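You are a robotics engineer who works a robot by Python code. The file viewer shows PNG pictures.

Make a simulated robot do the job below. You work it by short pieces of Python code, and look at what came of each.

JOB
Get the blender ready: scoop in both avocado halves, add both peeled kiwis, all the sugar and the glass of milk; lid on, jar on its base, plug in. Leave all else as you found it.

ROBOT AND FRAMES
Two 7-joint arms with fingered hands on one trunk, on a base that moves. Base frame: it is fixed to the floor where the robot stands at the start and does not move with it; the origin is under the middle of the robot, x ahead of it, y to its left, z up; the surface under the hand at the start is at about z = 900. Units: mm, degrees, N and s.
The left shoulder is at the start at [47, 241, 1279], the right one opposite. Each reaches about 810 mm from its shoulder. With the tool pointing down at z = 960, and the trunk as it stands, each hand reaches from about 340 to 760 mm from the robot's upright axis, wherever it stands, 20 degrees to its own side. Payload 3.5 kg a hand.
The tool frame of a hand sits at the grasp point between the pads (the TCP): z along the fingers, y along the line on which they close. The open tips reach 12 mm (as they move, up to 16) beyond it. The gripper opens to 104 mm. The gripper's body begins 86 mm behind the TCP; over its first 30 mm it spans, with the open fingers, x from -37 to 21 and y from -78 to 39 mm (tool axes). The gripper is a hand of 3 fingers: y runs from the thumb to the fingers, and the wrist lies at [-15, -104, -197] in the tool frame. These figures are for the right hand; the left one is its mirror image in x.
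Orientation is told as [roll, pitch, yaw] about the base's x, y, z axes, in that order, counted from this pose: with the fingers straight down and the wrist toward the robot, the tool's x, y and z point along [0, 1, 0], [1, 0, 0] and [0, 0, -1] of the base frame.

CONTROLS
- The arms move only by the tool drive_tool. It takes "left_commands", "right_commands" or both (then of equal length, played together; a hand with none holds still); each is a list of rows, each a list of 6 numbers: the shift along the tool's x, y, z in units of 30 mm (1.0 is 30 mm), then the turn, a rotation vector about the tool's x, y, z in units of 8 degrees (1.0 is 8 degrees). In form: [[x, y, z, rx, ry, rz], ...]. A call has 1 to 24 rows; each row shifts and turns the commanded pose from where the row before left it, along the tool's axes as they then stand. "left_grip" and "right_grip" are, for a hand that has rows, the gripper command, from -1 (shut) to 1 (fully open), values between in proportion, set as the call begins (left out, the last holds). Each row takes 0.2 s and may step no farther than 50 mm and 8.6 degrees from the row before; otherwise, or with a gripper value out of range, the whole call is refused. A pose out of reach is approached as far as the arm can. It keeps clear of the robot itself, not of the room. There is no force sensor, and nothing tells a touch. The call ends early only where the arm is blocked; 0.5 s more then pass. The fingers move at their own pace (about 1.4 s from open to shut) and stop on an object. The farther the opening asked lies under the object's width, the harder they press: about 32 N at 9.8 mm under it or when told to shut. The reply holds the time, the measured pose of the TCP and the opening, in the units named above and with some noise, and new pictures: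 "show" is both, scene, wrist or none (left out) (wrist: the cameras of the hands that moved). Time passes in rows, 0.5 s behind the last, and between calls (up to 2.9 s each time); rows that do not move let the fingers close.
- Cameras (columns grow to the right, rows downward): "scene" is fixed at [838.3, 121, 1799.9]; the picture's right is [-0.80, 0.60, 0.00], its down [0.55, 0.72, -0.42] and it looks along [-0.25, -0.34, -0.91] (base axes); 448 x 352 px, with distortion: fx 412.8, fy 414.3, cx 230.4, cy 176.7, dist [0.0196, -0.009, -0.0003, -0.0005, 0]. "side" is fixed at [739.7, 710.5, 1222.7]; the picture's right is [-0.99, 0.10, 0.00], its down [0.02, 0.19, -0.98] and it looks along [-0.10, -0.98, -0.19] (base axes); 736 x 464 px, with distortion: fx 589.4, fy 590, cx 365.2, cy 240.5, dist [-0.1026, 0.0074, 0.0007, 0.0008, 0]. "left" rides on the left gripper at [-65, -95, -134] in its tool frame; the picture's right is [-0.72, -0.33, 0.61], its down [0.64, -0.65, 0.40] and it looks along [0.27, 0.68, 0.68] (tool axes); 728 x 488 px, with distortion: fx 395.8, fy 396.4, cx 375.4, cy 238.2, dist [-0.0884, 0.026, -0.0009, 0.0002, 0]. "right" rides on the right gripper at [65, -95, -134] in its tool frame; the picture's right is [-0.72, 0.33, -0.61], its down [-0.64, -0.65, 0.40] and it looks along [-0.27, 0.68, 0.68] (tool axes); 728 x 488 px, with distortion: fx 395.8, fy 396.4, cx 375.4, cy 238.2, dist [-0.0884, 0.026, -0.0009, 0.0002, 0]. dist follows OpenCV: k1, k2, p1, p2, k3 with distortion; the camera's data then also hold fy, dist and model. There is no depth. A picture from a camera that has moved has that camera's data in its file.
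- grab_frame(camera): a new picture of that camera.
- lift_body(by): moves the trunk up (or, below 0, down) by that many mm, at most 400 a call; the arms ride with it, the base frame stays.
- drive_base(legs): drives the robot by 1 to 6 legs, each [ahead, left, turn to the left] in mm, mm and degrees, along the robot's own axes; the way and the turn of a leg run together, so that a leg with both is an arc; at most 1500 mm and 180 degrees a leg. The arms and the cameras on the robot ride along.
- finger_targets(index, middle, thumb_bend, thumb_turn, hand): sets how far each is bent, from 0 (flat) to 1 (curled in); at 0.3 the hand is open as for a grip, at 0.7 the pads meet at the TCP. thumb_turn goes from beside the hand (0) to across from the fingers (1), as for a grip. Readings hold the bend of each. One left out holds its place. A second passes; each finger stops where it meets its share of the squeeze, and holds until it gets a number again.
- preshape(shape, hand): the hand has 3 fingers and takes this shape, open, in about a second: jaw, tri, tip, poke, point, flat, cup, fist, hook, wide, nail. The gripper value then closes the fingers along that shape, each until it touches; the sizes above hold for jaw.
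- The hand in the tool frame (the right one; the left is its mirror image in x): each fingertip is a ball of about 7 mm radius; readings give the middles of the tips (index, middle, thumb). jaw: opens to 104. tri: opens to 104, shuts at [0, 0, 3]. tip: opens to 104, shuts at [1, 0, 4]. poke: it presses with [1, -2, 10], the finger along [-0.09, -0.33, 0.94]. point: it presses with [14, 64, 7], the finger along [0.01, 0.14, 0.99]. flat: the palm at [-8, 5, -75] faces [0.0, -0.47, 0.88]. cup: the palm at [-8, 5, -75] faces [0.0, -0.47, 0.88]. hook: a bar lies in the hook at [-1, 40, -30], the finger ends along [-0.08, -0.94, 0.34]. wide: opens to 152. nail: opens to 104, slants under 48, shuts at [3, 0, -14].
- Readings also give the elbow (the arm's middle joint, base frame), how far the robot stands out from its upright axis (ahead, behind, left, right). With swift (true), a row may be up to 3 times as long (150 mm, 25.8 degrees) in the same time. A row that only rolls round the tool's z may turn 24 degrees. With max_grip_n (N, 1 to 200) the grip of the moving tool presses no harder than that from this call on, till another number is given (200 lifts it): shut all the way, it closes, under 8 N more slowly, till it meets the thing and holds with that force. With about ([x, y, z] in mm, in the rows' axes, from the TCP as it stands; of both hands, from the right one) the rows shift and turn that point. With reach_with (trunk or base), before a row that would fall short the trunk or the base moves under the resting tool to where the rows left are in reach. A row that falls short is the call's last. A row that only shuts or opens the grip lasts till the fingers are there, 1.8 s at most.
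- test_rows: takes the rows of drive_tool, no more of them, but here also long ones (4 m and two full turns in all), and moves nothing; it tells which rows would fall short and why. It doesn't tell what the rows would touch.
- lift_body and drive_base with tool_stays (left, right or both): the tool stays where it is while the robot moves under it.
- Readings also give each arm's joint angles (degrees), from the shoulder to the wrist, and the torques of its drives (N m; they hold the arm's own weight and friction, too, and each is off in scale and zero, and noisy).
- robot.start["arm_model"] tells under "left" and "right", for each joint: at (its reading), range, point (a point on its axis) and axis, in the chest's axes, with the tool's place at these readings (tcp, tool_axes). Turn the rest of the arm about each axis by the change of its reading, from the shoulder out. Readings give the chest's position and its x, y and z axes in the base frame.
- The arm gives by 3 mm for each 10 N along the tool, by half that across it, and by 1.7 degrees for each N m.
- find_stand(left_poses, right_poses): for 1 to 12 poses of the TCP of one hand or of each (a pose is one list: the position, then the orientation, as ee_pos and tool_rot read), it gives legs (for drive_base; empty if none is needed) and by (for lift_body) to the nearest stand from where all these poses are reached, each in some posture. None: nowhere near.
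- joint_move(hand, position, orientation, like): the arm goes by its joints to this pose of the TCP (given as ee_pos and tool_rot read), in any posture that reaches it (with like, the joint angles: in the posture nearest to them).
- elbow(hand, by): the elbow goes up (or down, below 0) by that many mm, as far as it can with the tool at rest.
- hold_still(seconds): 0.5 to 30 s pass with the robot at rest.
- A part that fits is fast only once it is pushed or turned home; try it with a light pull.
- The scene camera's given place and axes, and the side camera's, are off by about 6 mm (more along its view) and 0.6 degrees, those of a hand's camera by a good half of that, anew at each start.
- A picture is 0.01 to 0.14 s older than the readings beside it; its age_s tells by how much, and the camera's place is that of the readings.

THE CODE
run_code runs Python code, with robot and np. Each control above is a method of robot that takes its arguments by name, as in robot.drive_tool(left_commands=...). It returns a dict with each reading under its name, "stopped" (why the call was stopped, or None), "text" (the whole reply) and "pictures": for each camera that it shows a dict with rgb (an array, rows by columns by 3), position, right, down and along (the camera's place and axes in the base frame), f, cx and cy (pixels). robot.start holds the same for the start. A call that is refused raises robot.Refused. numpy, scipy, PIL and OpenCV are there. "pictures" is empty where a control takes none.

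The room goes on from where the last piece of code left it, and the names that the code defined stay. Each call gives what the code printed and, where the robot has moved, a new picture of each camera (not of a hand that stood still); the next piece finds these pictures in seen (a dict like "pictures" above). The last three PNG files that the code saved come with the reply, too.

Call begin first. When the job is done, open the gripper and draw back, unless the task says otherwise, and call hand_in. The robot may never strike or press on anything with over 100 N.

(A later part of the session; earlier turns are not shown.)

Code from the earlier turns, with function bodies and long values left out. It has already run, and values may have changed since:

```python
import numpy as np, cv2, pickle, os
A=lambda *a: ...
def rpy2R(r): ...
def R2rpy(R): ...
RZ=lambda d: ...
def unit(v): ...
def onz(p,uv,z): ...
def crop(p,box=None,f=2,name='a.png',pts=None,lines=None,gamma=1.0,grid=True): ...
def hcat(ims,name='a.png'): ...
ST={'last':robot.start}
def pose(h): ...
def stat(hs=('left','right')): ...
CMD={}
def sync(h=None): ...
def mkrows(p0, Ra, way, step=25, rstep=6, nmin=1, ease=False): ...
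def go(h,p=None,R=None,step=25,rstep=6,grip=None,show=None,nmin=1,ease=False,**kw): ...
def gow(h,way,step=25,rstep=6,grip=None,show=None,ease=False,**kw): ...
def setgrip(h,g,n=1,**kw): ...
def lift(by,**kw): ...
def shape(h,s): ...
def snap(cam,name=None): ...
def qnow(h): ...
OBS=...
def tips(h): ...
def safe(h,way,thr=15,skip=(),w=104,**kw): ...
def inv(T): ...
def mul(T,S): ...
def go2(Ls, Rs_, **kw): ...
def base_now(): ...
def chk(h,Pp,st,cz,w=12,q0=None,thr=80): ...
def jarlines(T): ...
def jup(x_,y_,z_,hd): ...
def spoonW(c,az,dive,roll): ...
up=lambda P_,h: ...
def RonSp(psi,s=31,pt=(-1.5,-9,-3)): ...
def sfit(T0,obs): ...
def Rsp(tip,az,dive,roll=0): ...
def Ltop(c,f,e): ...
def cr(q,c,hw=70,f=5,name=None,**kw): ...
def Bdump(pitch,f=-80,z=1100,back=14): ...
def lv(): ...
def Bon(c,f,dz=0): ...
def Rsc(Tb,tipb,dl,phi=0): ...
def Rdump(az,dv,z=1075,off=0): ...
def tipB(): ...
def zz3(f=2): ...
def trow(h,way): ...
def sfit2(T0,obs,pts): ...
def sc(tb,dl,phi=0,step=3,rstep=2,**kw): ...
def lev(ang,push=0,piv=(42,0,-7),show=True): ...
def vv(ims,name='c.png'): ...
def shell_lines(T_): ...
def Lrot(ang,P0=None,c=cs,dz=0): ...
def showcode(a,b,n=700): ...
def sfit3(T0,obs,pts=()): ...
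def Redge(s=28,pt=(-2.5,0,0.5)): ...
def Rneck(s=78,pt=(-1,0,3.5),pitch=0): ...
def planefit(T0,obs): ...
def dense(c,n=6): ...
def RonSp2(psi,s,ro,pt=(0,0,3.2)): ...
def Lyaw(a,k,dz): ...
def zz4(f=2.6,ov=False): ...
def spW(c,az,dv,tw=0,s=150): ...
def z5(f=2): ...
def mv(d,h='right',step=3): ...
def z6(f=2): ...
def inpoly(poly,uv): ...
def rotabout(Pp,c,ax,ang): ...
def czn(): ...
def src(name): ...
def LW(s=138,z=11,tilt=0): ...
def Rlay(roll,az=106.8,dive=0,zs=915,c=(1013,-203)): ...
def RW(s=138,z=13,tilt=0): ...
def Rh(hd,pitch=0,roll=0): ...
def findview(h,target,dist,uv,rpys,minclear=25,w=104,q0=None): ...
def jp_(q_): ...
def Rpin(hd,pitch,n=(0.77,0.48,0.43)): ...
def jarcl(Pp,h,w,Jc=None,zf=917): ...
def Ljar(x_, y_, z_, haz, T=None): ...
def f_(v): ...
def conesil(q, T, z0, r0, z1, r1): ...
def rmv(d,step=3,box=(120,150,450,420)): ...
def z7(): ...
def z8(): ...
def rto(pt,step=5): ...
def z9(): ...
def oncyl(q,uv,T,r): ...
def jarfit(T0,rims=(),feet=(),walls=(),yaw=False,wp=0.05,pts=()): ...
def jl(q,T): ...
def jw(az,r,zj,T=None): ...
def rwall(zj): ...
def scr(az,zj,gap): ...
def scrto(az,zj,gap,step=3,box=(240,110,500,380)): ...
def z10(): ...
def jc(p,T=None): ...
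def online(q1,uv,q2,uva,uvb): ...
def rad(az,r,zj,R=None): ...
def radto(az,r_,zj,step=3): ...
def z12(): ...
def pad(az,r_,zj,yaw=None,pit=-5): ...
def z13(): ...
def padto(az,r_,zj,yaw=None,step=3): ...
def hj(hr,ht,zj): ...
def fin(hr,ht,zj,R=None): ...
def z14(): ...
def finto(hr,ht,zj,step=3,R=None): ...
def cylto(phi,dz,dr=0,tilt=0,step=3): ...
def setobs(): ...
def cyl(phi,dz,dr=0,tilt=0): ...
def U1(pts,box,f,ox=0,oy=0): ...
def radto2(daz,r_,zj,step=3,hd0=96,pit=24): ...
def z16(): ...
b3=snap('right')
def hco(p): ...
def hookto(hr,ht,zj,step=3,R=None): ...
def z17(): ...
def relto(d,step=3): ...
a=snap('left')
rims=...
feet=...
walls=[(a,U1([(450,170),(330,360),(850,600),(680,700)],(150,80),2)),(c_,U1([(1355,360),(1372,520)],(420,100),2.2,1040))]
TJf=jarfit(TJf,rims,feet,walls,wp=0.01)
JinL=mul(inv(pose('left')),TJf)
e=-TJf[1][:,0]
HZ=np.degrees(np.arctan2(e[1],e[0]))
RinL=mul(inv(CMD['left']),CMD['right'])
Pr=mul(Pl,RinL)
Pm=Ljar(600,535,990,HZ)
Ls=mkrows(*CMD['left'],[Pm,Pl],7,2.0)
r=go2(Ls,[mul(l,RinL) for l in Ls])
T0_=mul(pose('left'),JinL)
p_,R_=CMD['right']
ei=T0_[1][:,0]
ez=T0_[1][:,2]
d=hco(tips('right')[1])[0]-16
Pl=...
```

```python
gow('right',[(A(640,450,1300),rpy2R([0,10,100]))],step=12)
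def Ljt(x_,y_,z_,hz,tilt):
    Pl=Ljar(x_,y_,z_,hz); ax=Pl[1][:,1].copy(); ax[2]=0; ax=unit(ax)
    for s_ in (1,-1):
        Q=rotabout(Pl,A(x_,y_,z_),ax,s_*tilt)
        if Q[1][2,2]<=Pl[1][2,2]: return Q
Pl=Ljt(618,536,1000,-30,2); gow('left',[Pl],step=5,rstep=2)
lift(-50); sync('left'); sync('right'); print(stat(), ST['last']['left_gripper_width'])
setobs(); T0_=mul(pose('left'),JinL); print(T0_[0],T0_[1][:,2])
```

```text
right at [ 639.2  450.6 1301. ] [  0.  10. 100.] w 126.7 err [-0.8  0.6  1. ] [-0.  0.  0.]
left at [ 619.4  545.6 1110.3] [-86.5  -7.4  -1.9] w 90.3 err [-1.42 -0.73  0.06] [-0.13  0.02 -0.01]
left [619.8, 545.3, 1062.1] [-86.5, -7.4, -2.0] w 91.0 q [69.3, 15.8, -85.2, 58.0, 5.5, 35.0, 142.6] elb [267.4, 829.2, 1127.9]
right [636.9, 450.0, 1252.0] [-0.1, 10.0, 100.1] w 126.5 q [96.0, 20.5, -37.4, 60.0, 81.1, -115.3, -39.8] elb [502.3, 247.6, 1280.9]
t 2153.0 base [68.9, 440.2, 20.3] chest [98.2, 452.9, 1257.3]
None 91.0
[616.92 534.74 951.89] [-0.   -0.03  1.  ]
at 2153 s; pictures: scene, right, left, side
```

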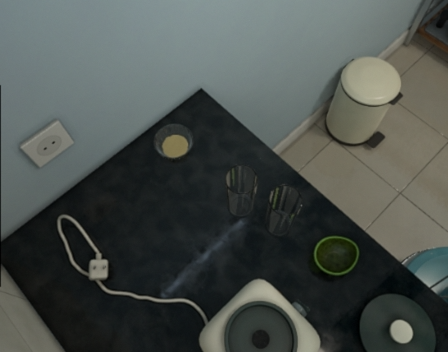

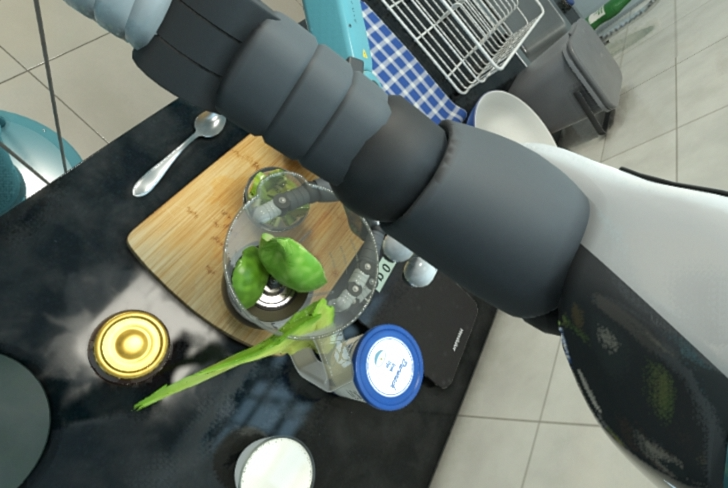

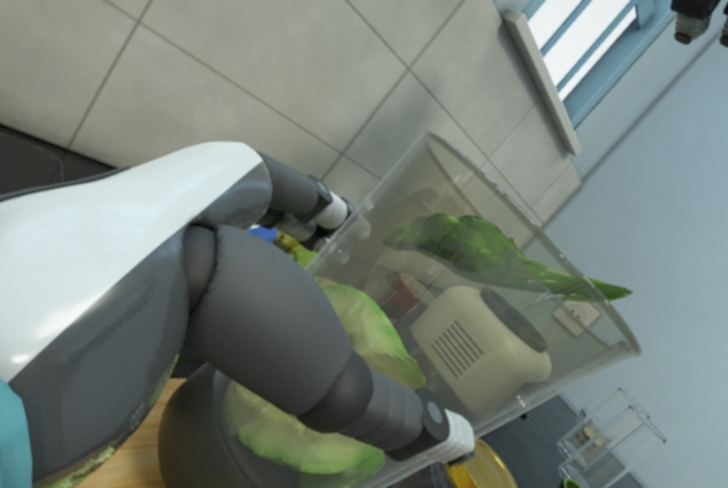

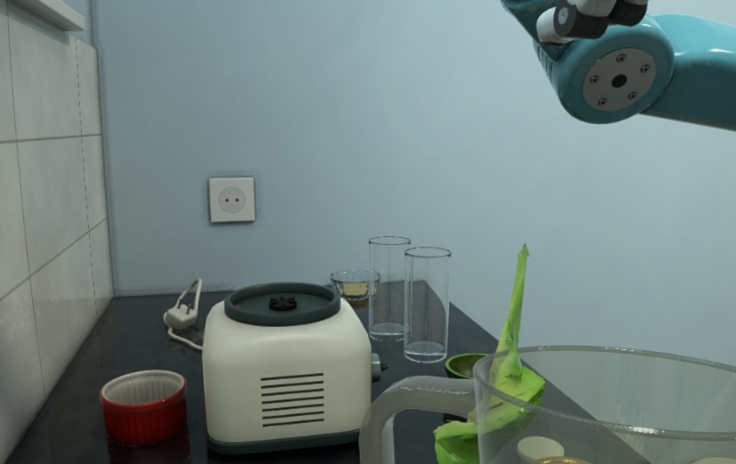

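```python
a=snap('left'); c_=snap('side'); b=snap('right'); TJn=mul(pose('left'),JinL)
hcat([crop(b,(190,160,400,370),4,None,gamma=.7,lines=jarlines(TJn)[:2]),crop(c_,(440,300,736,464),3,None,gamma=.7,lines=jarlines(TJn)[:2])],'c.png')
for uv in [(130,245),(160,280),(200,315),(240,340),(258,347)]: print(onz(b,uv,917).round())
```

```text
[491. 472. 917.]
[541. 470. 917.]
[599. 475. 917.]
[652. 488. 917.]
[673. 497. 917.]
at 2154 s; pictures: c.png
```

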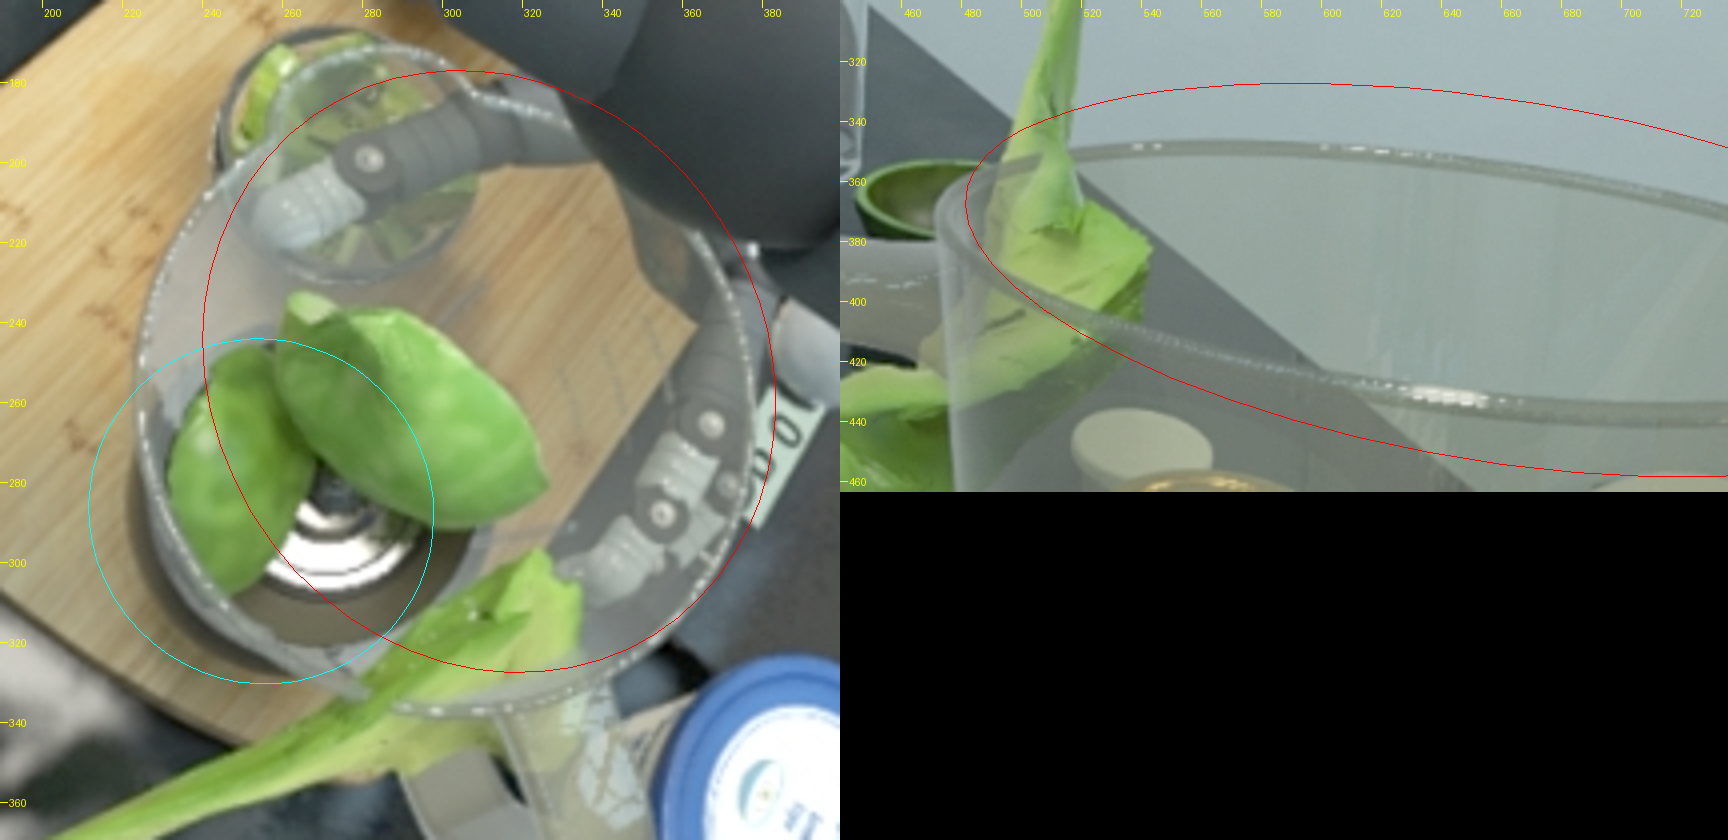

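```python
rims=[(b,U1([(133,420),(150,290),(205,195),(165,530),(250,635),(440,716),(560,705),(680,625),(752,470),(742,330),(695,230),(540,112)],(190,160),4)),
      (c_,U1([(934,215),(965,175),(1100,145),(1250,140),(1500,160),(1700,200),(970,280),(1100,335),(1300,385),(1550,418),(1700,425)],(440,300),3,840))]
feet=[(b,U1([(126,540),(150,610),(200,655)],(190,160),4))]
walls=[(c_,U1([(945,350),(952,470)],(440,300),3,840))]
crop(a,(130,110,660,488),3,'d.png',gamma=.7)
TJf=jarfit(TJn,rims,feet,walls,wp=0.01); print(TJf[0],TJf[1][:,2])
hcat([crop(b,(190,160,400,370),3,None,gamma=.7,lines=jarlines(TJf)[:2]),crop(a,(130,110,660,488),1.7,None,gamma=.7,lines=jarlines(TJf)[:3])],'c.png')
```

```text
[ 2.7 -4.1 -6.   5.9 -2. ] rms 1.85
[623.49 542.49 946.97] [-0.03 -0.14  0.99]
at 2154 s; pictures: d.png, c.png
```

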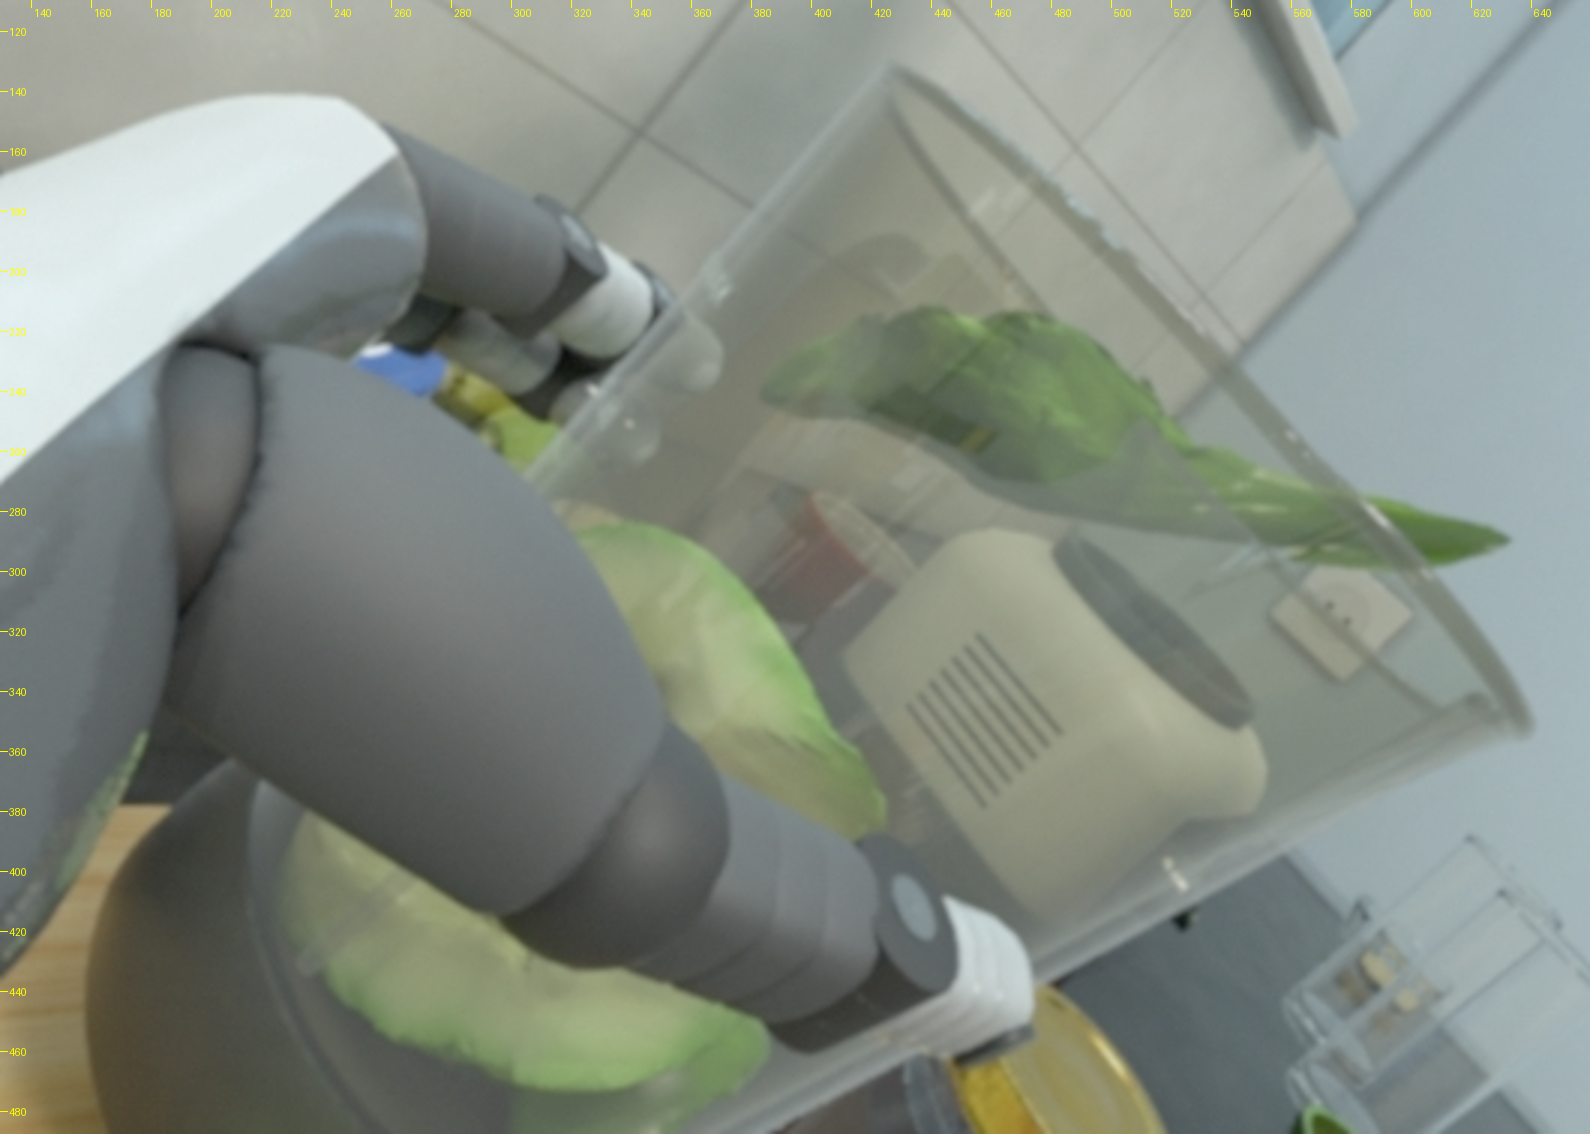

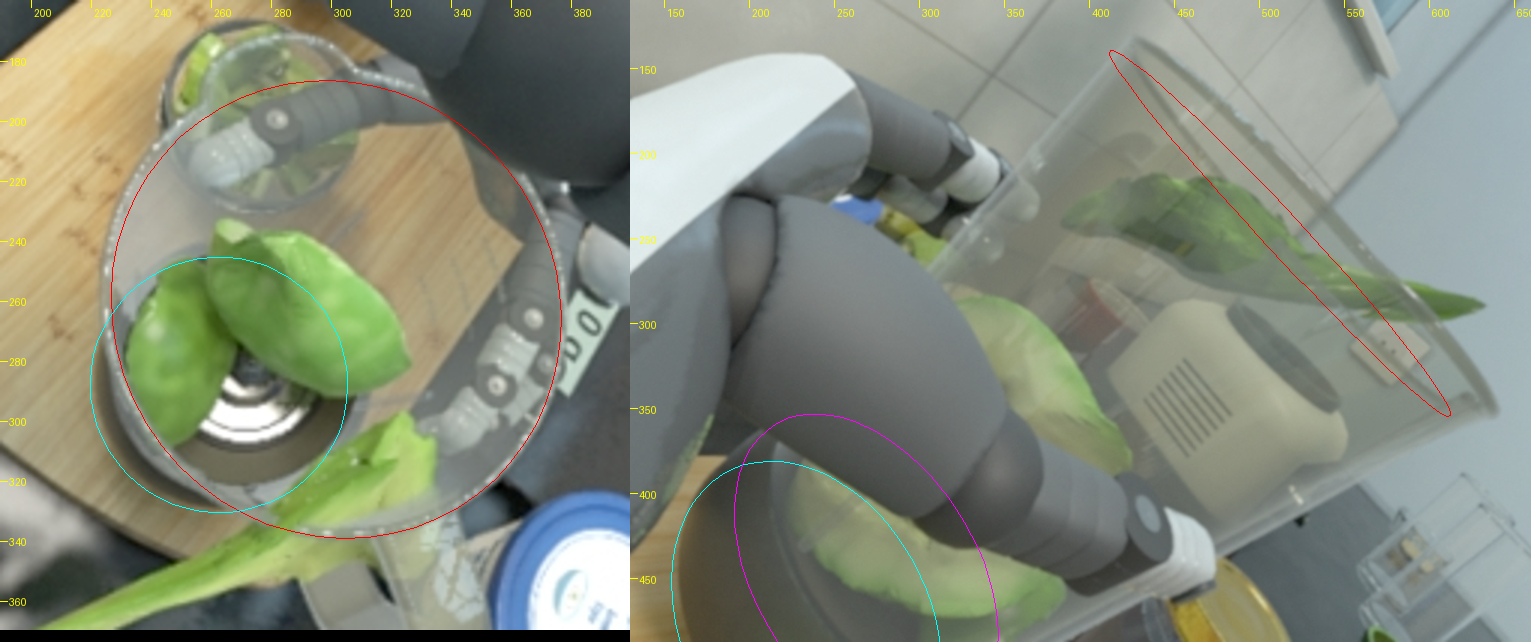

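```python
JinL=mul(inv(pose('left')),(TJf[0]+A(0,0,3),TJf[1]))
def ldown(d,step=3):
    p,R=CMD['left']; go('left',p+A(d),R,step=step); r=ST['last']; print('   ',r['left_joint torques'],r['left_gripper_width'])
print(ST['last']['left_joint torques'])
ldown([0,3,-16]); ldown([0,0,-5]); ldown([0,1,-4]); ldown([0,2,-3])
```

```text
[18.58, -1.74, 8.08, 2.79, 1.3, 1.15, 0.1]
left at [ 620.8  548.5 1044. ] [-86.5  -7.4  -1.9] w 90.1 err [ 1.   0.2 -2.1] [-0.  -0.   0.1]
    [18.17, -2.06, 7.82, 3.26, 1.34, 1.14, 0.09] 90.1
left at [ 619.4  547.4 1041. ] [-86.7  -7.3  -2. ] w 90.3 err [-0.4 -0.9 -0.1] [-0.19  0.11 -0.03]
    [17.54, -2.52, 7.59, 2.94, 1.36, 1.26, 0.09] 90.3
left at [ 620.1  549.1 1036.4] [-86.7  -7.3  -2. ] w 90.3 err [ 0.3 -0.2 -0.7] [-0.19  0.11 -0.03]
    [17.86, -2.32, 7.46, 2.85, 1.34, 1.21, 0.1] 90.3
left at [ 621.   550.6 1034.2] [-86.8  -7.3  -1.9] w 90.9 err [ 1.2 -0.7  0.1] [-0.29  0.11  0.06]
    [16.76, -1.97, 6.69, 2.95, 1.0, 1.0, 0.04] 90.9
at 2157 s; pictures: scene, left, side
```

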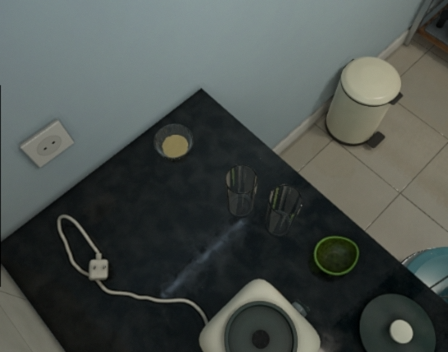

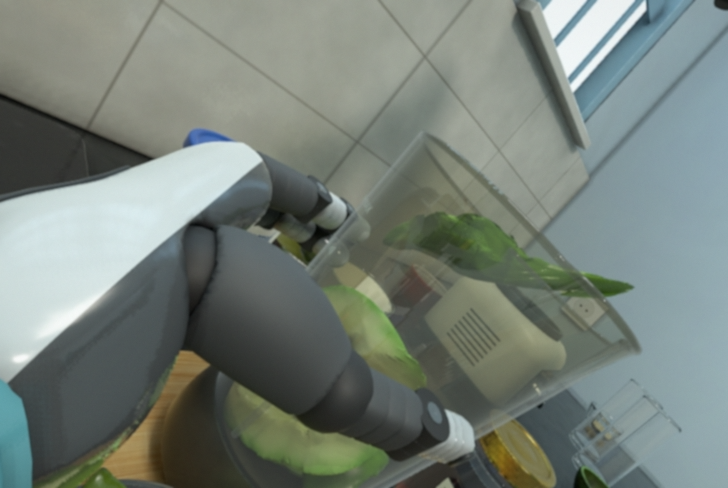

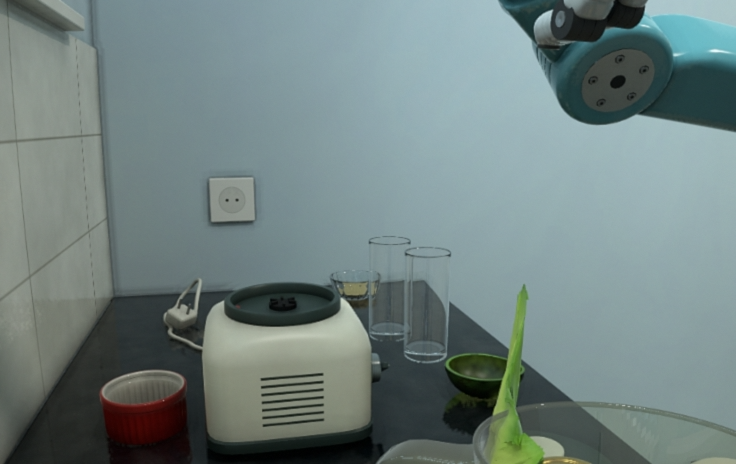

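```python
ldown([0,3,-3],2); ldown([0,3,-3],2); 
b=snap('right'); a=snap('left')
Tu=(A(621,545,917),RZ(-30-180))
hcat([crop(b,(170,140,420,390),3.4,None,gamma=.7,lines=jarlines(Tu)[:2]),crop(a,(0,110,660,488),1.6,None,gamma=.7)],'c.png')
```

```text
left at [ 619.7  554.3 1030.5] [-86.7  -7.2  -2.1] w 90.5 err [-0.1  0.  -0.6] [-0.19  0.21 -0.13]
    [16.62, -1.14, 6.48, 2.47, 0.95, 0.93, -0.08] 90.5
left at [ 621.6  557.2 1028.8] [-86.9  -7.2  -1.9] w 90.5 err [ 1.8 -0.1  0.7] [-0.39  0.21  0.05]
    [14.46, -0.77, 5.3, 2.6, 0.4, 0.94, -0.24] 90.5
at 2160 s; pictures: scene, left, side, c.png
```

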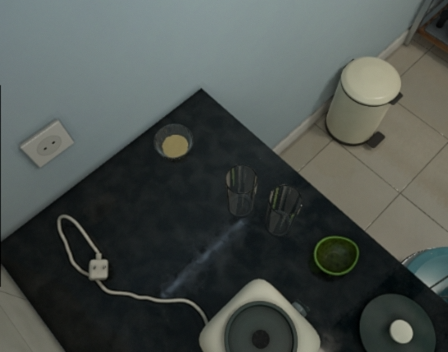

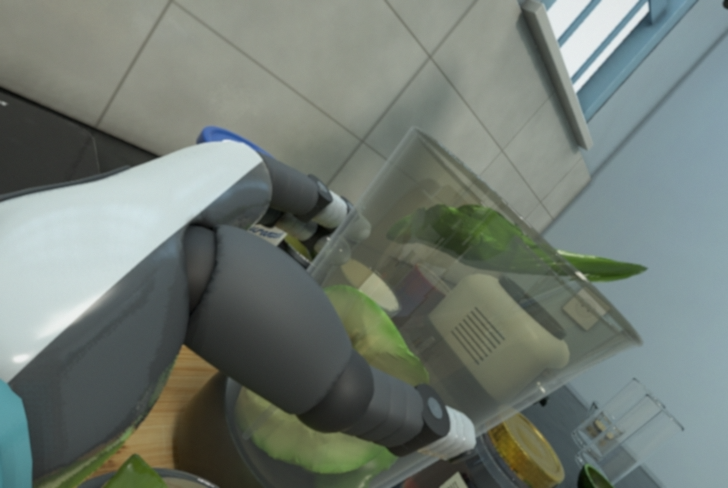

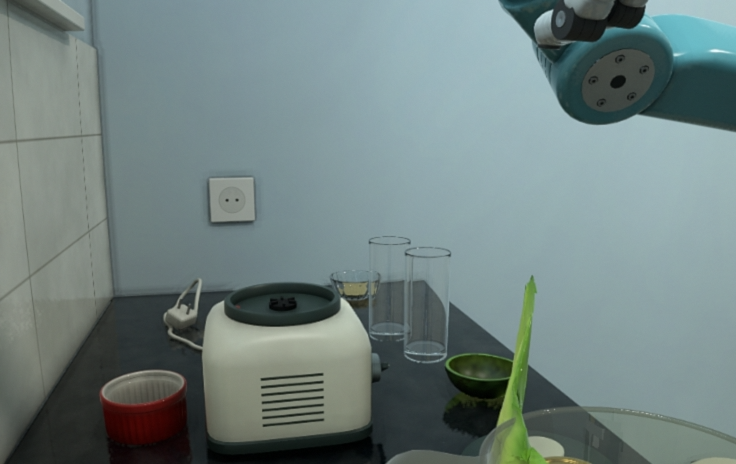

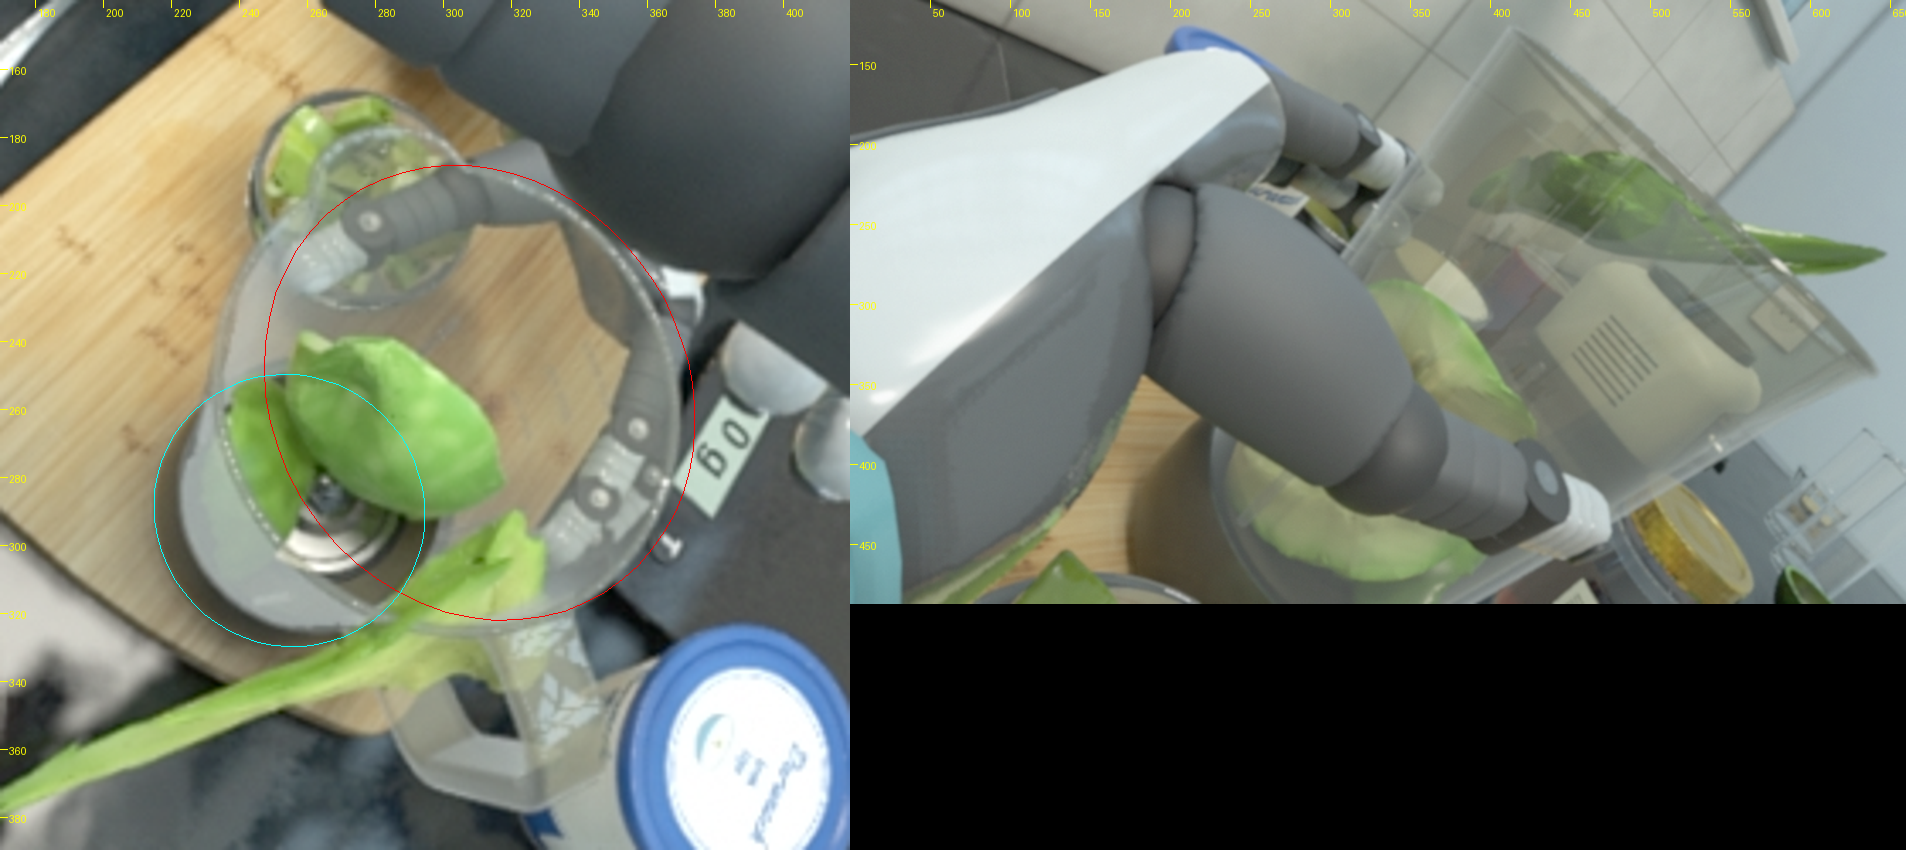

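```python
ldown([1,5,-2],2); ldown([0,3,-1],2)
for w_ in (96,104,114,130):
    setgrip('left',w_/76-1,2)
b=snap('right'); a=snap('left'); print(ST['last']['left_joint torques'])
hcat([crop(b,(170,140,420,390),3.4,None,gamma=.7,lines=jarlines(Tu)[:2]),crop(a,(0,110,660,488),1.6,None,gamma=.7)],'c.png')
```

```text
left at [ 620.9  560.8 1025.9] [-86.9  -7.1  -2. ] w 92.6 err [ 0.1 -1.5 -0.2] [-0.39  0.31 -0.05]
    [15.66, -1.44, 4.81, 1.64, 0.52, 0.68, -0.28] 92.6
left at [ 621.3  564.2 1024.9] [-87.   -7.   -1.9] w 92.6 err [ 0.5 -1.1 -0.2] [-0.48  0.42  0.04]
    [15.03, -0.06, 4.45, 1.59, 0.34, 0.55, -0.34] 92.6
left at [ 620.5  565.5 1023.9] [-86.7  -7.1  -1.8] w 96.4 err [-0.3  0.2 -1.2] [-0.19  0.31  0.17]
left at [ 621.7  563.2 1024.4] [-86.6  -7.4  -1.9] w 97.0 err [ 0.9 -2.1 -0.7] [-0.1   0.    0.09]
left at [ 621.7  563.2 1024.4] [-86.7  -7.5  -2. ] w 112.6 err [ 0.9 -2.1 -0.7] [-0.2  -0.09 -0.03]
left at [ 621.7  563.2 1024.4] [-86.7  -7.4  -1.9] w 128.7 err [ 0.9 -2.1 -0.7] [-0.2   0.01  0.07]
[15.43, -0.32, 4.72, 1.86, 0.49, 0.5, -0.08]
at 2172 s; pictures: scene, left, side, c.png
```

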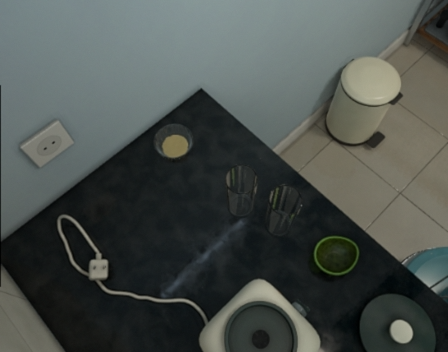

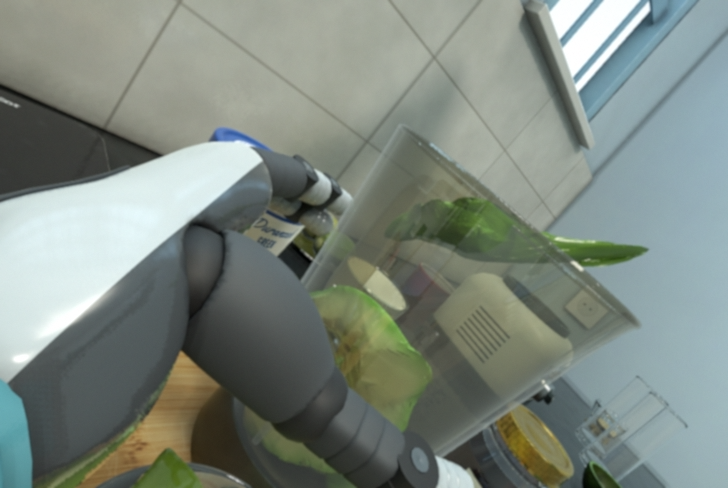

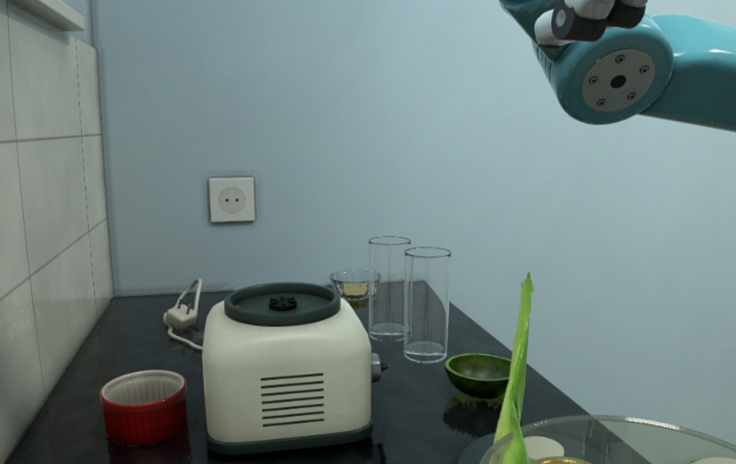

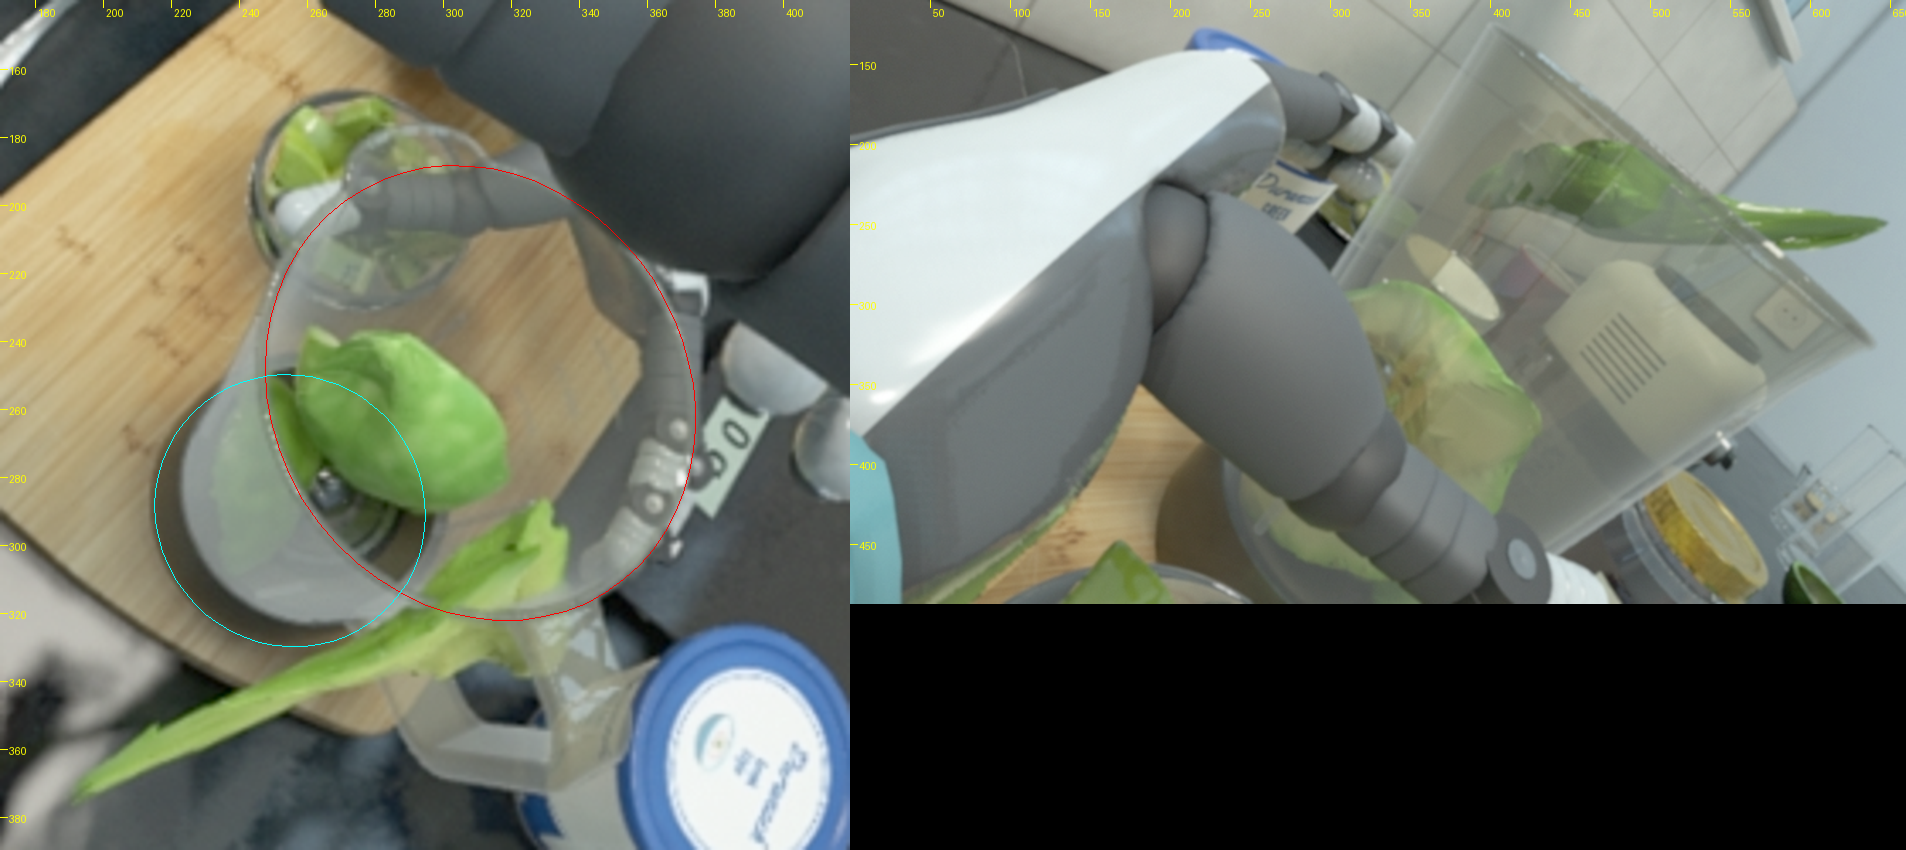

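```python
ldown([0,0,14],4)
shape('right','tri'); setgrip('right',-0.85,2,max_grip_n=30)
TJn=(A(620,547,917),RZ(-30-180)); OBS['jar']=(620,547,66,1092); OBS['jarh']=(707,497,16,1082)
print(OBS['yog'],OBS['milk'],OBS['honey'])
safe('right',[(A(680,495,1200),[-30,20,90])],thr=10,w=10,step=15)
b1=snap('right')
safe('right',[(A(715,440,1160),[0,0,80]),(A(725,430,1100),[25,0,75])],thr=10,w=10,step=15)
b3=snap('right'); a=snap('left')
hcat([crop(b1,(70,0,370,310),3,None,gamma=.7,lines=jarlines(TJn)[:2]),crop(b3,(30,40,380,400),2.6,None,gamma=.7,lines=jarlines(TJn)[:2])],'c.png')
```

```text
left at [ 621.2  563.3 1038.2] [-86.7  -7.4  -1.9] w 128.7 err [ 0.4 -2.  -0.9] [-0.2   0.01  0.07]
    [14.89, -0.94, 5.07, 1.78, 0.43, 0.48, -0.1] 128.7
right at [ 638.5  450.9 1251.9] [ -0.1  10.  100.1] w 9.0 err [ 1.6  0.9 -0.1] [0. 0. 0.]
(786, 562, 52, 1015) (778, 402, 42, 985) (571, 397, 38, 1006)
right at [ 681.   495.9 1198.7] [-29.8  19.9  90. ] w 8.8 err [ 1.   0.9 -1.3] [ 0.1   0.19 -0.07]
Traceback (most recent call last):
  File "code562", line 8, in <module>
    safe('right',[(A(715,440,1160),[0,0,80]),(A(725,430,1100),[25,0,75])],thr=10,w=10,step=15)
    ~~~~^^^^^^^^^^^^^^^^^^^^^^^^^^^^^^^^^^^^^^^^^^^^^^^^^^^^^^^^^^^^^^^^^^^^^^^^^^^^^^^^^^^^^^
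  File "code44", line 10, in safe
    if bad or worst>3: raise RuntimeError('unsafe %s ikerr %.1f q %s'%(bad,worst,np.round(q)))
                       ^^^^^^^^^^^^^^^^^^^^^^^^^^^^^^^^^^^^^^^^^^^^^^^^^^^^^^^^^^^^^^^^^^^^^^^
RuntimeError: unsafe {} ikerr 11.5 q [ 89.  20. -40.  21.  86. -97. -46.]
at 2179 s; pictures: scene, right, left, side
```

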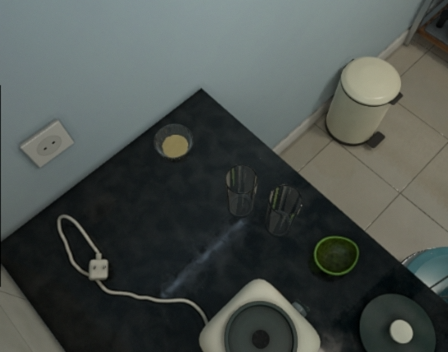

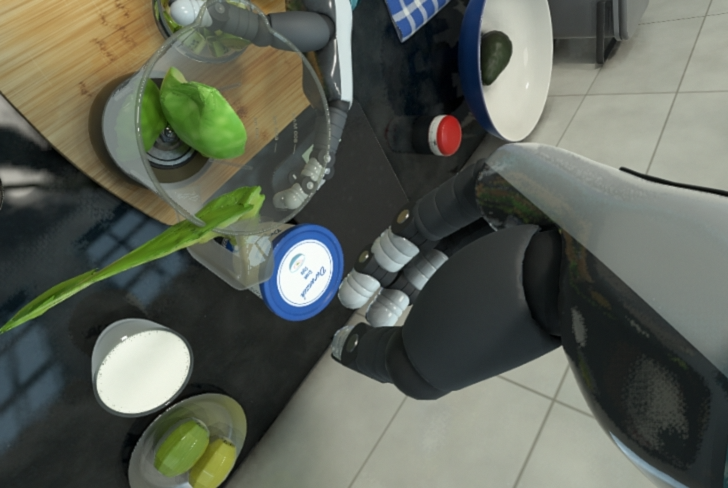

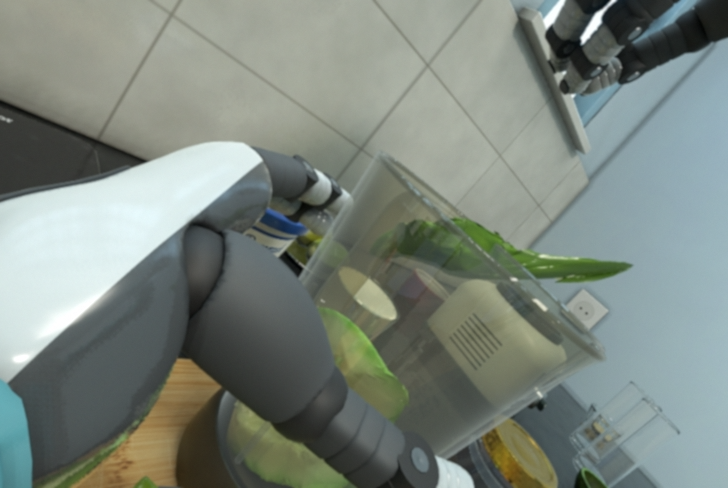

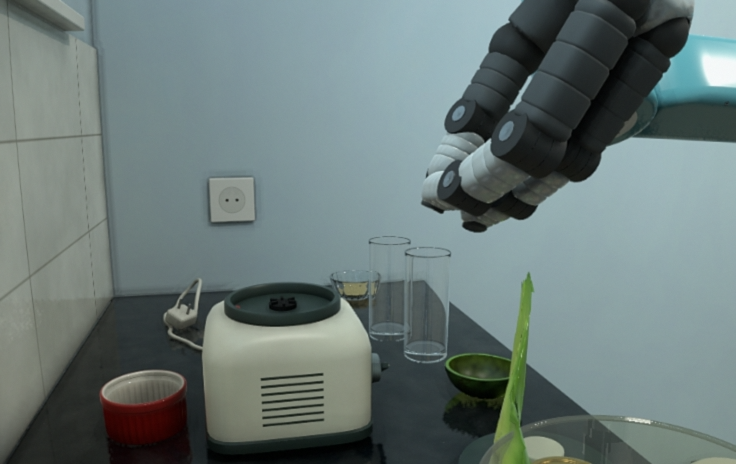

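```python
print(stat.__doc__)
for n in ['snap','stat','go','gow','safe','chk','trim','setgrip','ft','jw','hj','Lh','Rh','Ljar','crop','goto','jm']:
    try:
        print(src(n))
    except Exception as e:
        print(n,e)
```

```text
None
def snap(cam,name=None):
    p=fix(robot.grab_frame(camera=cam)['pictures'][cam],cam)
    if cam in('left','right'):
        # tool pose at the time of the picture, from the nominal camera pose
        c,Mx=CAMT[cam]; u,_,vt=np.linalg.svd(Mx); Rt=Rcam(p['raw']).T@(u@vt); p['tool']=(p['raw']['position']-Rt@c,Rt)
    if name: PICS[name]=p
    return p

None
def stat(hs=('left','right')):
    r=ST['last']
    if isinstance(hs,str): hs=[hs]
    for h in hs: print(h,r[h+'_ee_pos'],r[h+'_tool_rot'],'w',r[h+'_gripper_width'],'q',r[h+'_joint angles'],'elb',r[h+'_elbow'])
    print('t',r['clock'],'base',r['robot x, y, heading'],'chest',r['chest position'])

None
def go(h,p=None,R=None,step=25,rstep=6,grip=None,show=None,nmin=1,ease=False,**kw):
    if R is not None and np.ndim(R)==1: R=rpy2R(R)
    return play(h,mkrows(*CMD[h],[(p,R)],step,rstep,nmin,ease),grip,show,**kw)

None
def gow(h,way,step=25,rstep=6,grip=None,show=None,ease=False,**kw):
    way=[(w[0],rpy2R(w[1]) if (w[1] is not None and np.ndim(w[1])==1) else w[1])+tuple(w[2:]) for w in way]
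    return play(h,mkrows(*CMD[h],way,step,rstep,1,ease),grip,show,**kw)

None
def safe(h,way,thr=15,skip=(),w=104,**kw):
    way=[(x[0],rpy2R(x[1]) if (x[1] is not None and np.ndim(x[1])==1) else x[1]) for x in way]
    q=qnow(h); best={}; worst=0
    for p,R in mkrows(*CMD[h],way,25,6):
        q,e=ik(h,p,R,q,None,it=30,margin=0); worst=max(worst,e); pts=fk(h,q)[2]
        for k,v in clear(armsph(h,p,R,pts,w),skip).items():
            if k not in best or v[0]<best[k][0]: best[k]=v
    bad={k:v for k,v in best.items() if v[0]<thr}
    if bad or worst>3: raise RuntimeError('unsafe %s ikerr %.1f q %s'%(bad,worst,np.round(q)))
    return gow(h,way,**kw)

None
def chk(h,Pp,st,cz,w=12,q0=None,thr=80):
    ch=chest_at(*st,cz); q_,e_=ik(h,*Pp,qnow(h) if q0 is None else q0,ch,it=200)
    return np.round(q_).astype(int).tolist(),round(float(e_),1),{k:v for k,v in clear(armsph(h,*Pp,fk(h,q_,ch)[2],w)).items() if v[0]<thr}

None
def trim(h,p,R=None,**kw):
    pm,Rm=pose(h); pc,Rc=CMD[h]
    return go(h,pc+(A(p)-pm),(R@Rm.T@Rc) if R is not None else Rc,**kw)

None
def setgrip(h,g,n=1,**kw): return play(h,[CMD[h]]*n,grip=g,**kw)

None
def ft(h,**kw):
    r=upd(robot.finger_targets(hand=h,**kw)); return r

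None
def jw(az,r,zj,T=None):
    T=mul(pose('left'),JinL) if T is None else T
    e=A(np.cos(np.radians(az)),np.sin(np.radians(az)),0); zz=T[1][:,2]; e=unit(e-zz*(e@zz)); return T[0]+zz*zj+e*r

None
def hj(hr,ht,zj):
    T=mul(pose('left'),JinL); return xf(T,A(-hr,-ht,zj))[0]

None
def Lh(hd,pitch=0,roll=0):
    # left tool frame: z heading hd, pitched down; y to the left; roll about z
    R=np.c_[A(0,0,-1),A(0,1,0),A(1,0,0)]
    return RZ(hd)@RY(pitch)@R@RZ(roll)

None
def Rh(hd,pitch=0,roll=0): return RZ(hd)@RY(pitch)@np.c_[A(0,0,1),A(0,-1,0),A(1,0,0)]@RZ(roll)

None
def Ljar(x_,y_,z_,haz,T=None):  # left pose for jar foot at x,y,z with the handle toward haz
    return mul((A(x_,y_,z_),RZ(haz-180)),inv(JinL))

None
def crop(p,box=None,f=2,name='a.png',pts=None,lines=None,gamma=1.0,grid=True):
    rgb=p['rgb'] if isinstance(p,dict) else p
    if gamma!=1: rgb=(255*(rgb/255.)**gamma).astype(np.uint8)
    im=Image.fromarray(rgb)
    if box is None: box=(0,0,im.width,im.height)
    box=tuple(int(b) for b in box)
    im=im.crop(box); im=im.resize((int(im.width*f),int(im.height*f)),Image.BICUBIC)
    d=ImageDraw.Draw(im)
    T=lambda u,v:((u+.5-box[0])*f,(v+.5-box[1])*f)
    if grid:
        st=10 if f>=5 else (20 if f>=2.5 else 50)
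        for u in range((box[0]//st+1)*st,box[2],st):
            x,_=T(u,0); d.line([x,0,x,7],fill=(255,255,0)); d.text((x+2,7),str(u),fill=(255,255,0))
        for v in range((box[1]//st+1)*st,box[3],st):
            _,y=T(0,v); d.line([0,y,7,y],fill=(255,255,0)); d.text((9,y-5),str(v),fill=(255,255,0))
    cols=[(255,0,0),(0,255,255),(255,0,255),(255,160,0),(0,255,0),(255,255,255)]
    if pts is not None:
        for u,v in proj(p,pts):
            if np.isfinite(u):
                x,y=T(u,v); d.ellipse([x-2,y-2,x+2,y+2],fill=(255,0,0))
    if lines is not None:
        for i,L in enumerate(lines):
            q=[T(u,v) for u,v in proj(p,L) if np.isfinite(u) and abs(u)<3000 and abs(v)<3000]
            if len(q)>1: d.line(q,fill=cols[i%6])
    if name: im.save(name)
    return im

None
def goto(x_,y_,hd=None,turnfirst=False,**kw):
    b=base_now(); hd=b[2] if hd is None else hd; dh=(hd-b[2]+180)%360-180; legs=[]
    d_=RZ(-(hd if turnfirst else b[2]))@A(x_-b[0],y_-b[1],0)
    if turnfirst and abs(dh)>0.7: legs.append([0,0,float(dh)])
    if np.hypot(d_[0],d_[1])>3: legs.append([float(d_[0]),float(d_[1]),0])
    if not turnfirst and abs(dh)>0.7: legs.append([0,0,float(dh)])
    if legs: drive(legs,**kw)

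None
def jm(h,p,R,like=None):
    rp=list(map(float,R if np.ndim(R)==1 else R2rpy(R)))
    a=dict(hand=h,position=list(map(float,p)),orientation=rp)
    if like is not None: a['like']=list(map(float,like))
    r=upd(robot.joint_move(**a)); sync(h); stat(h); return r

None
at 2179 s; pictures: none, as the robot has not moved
```

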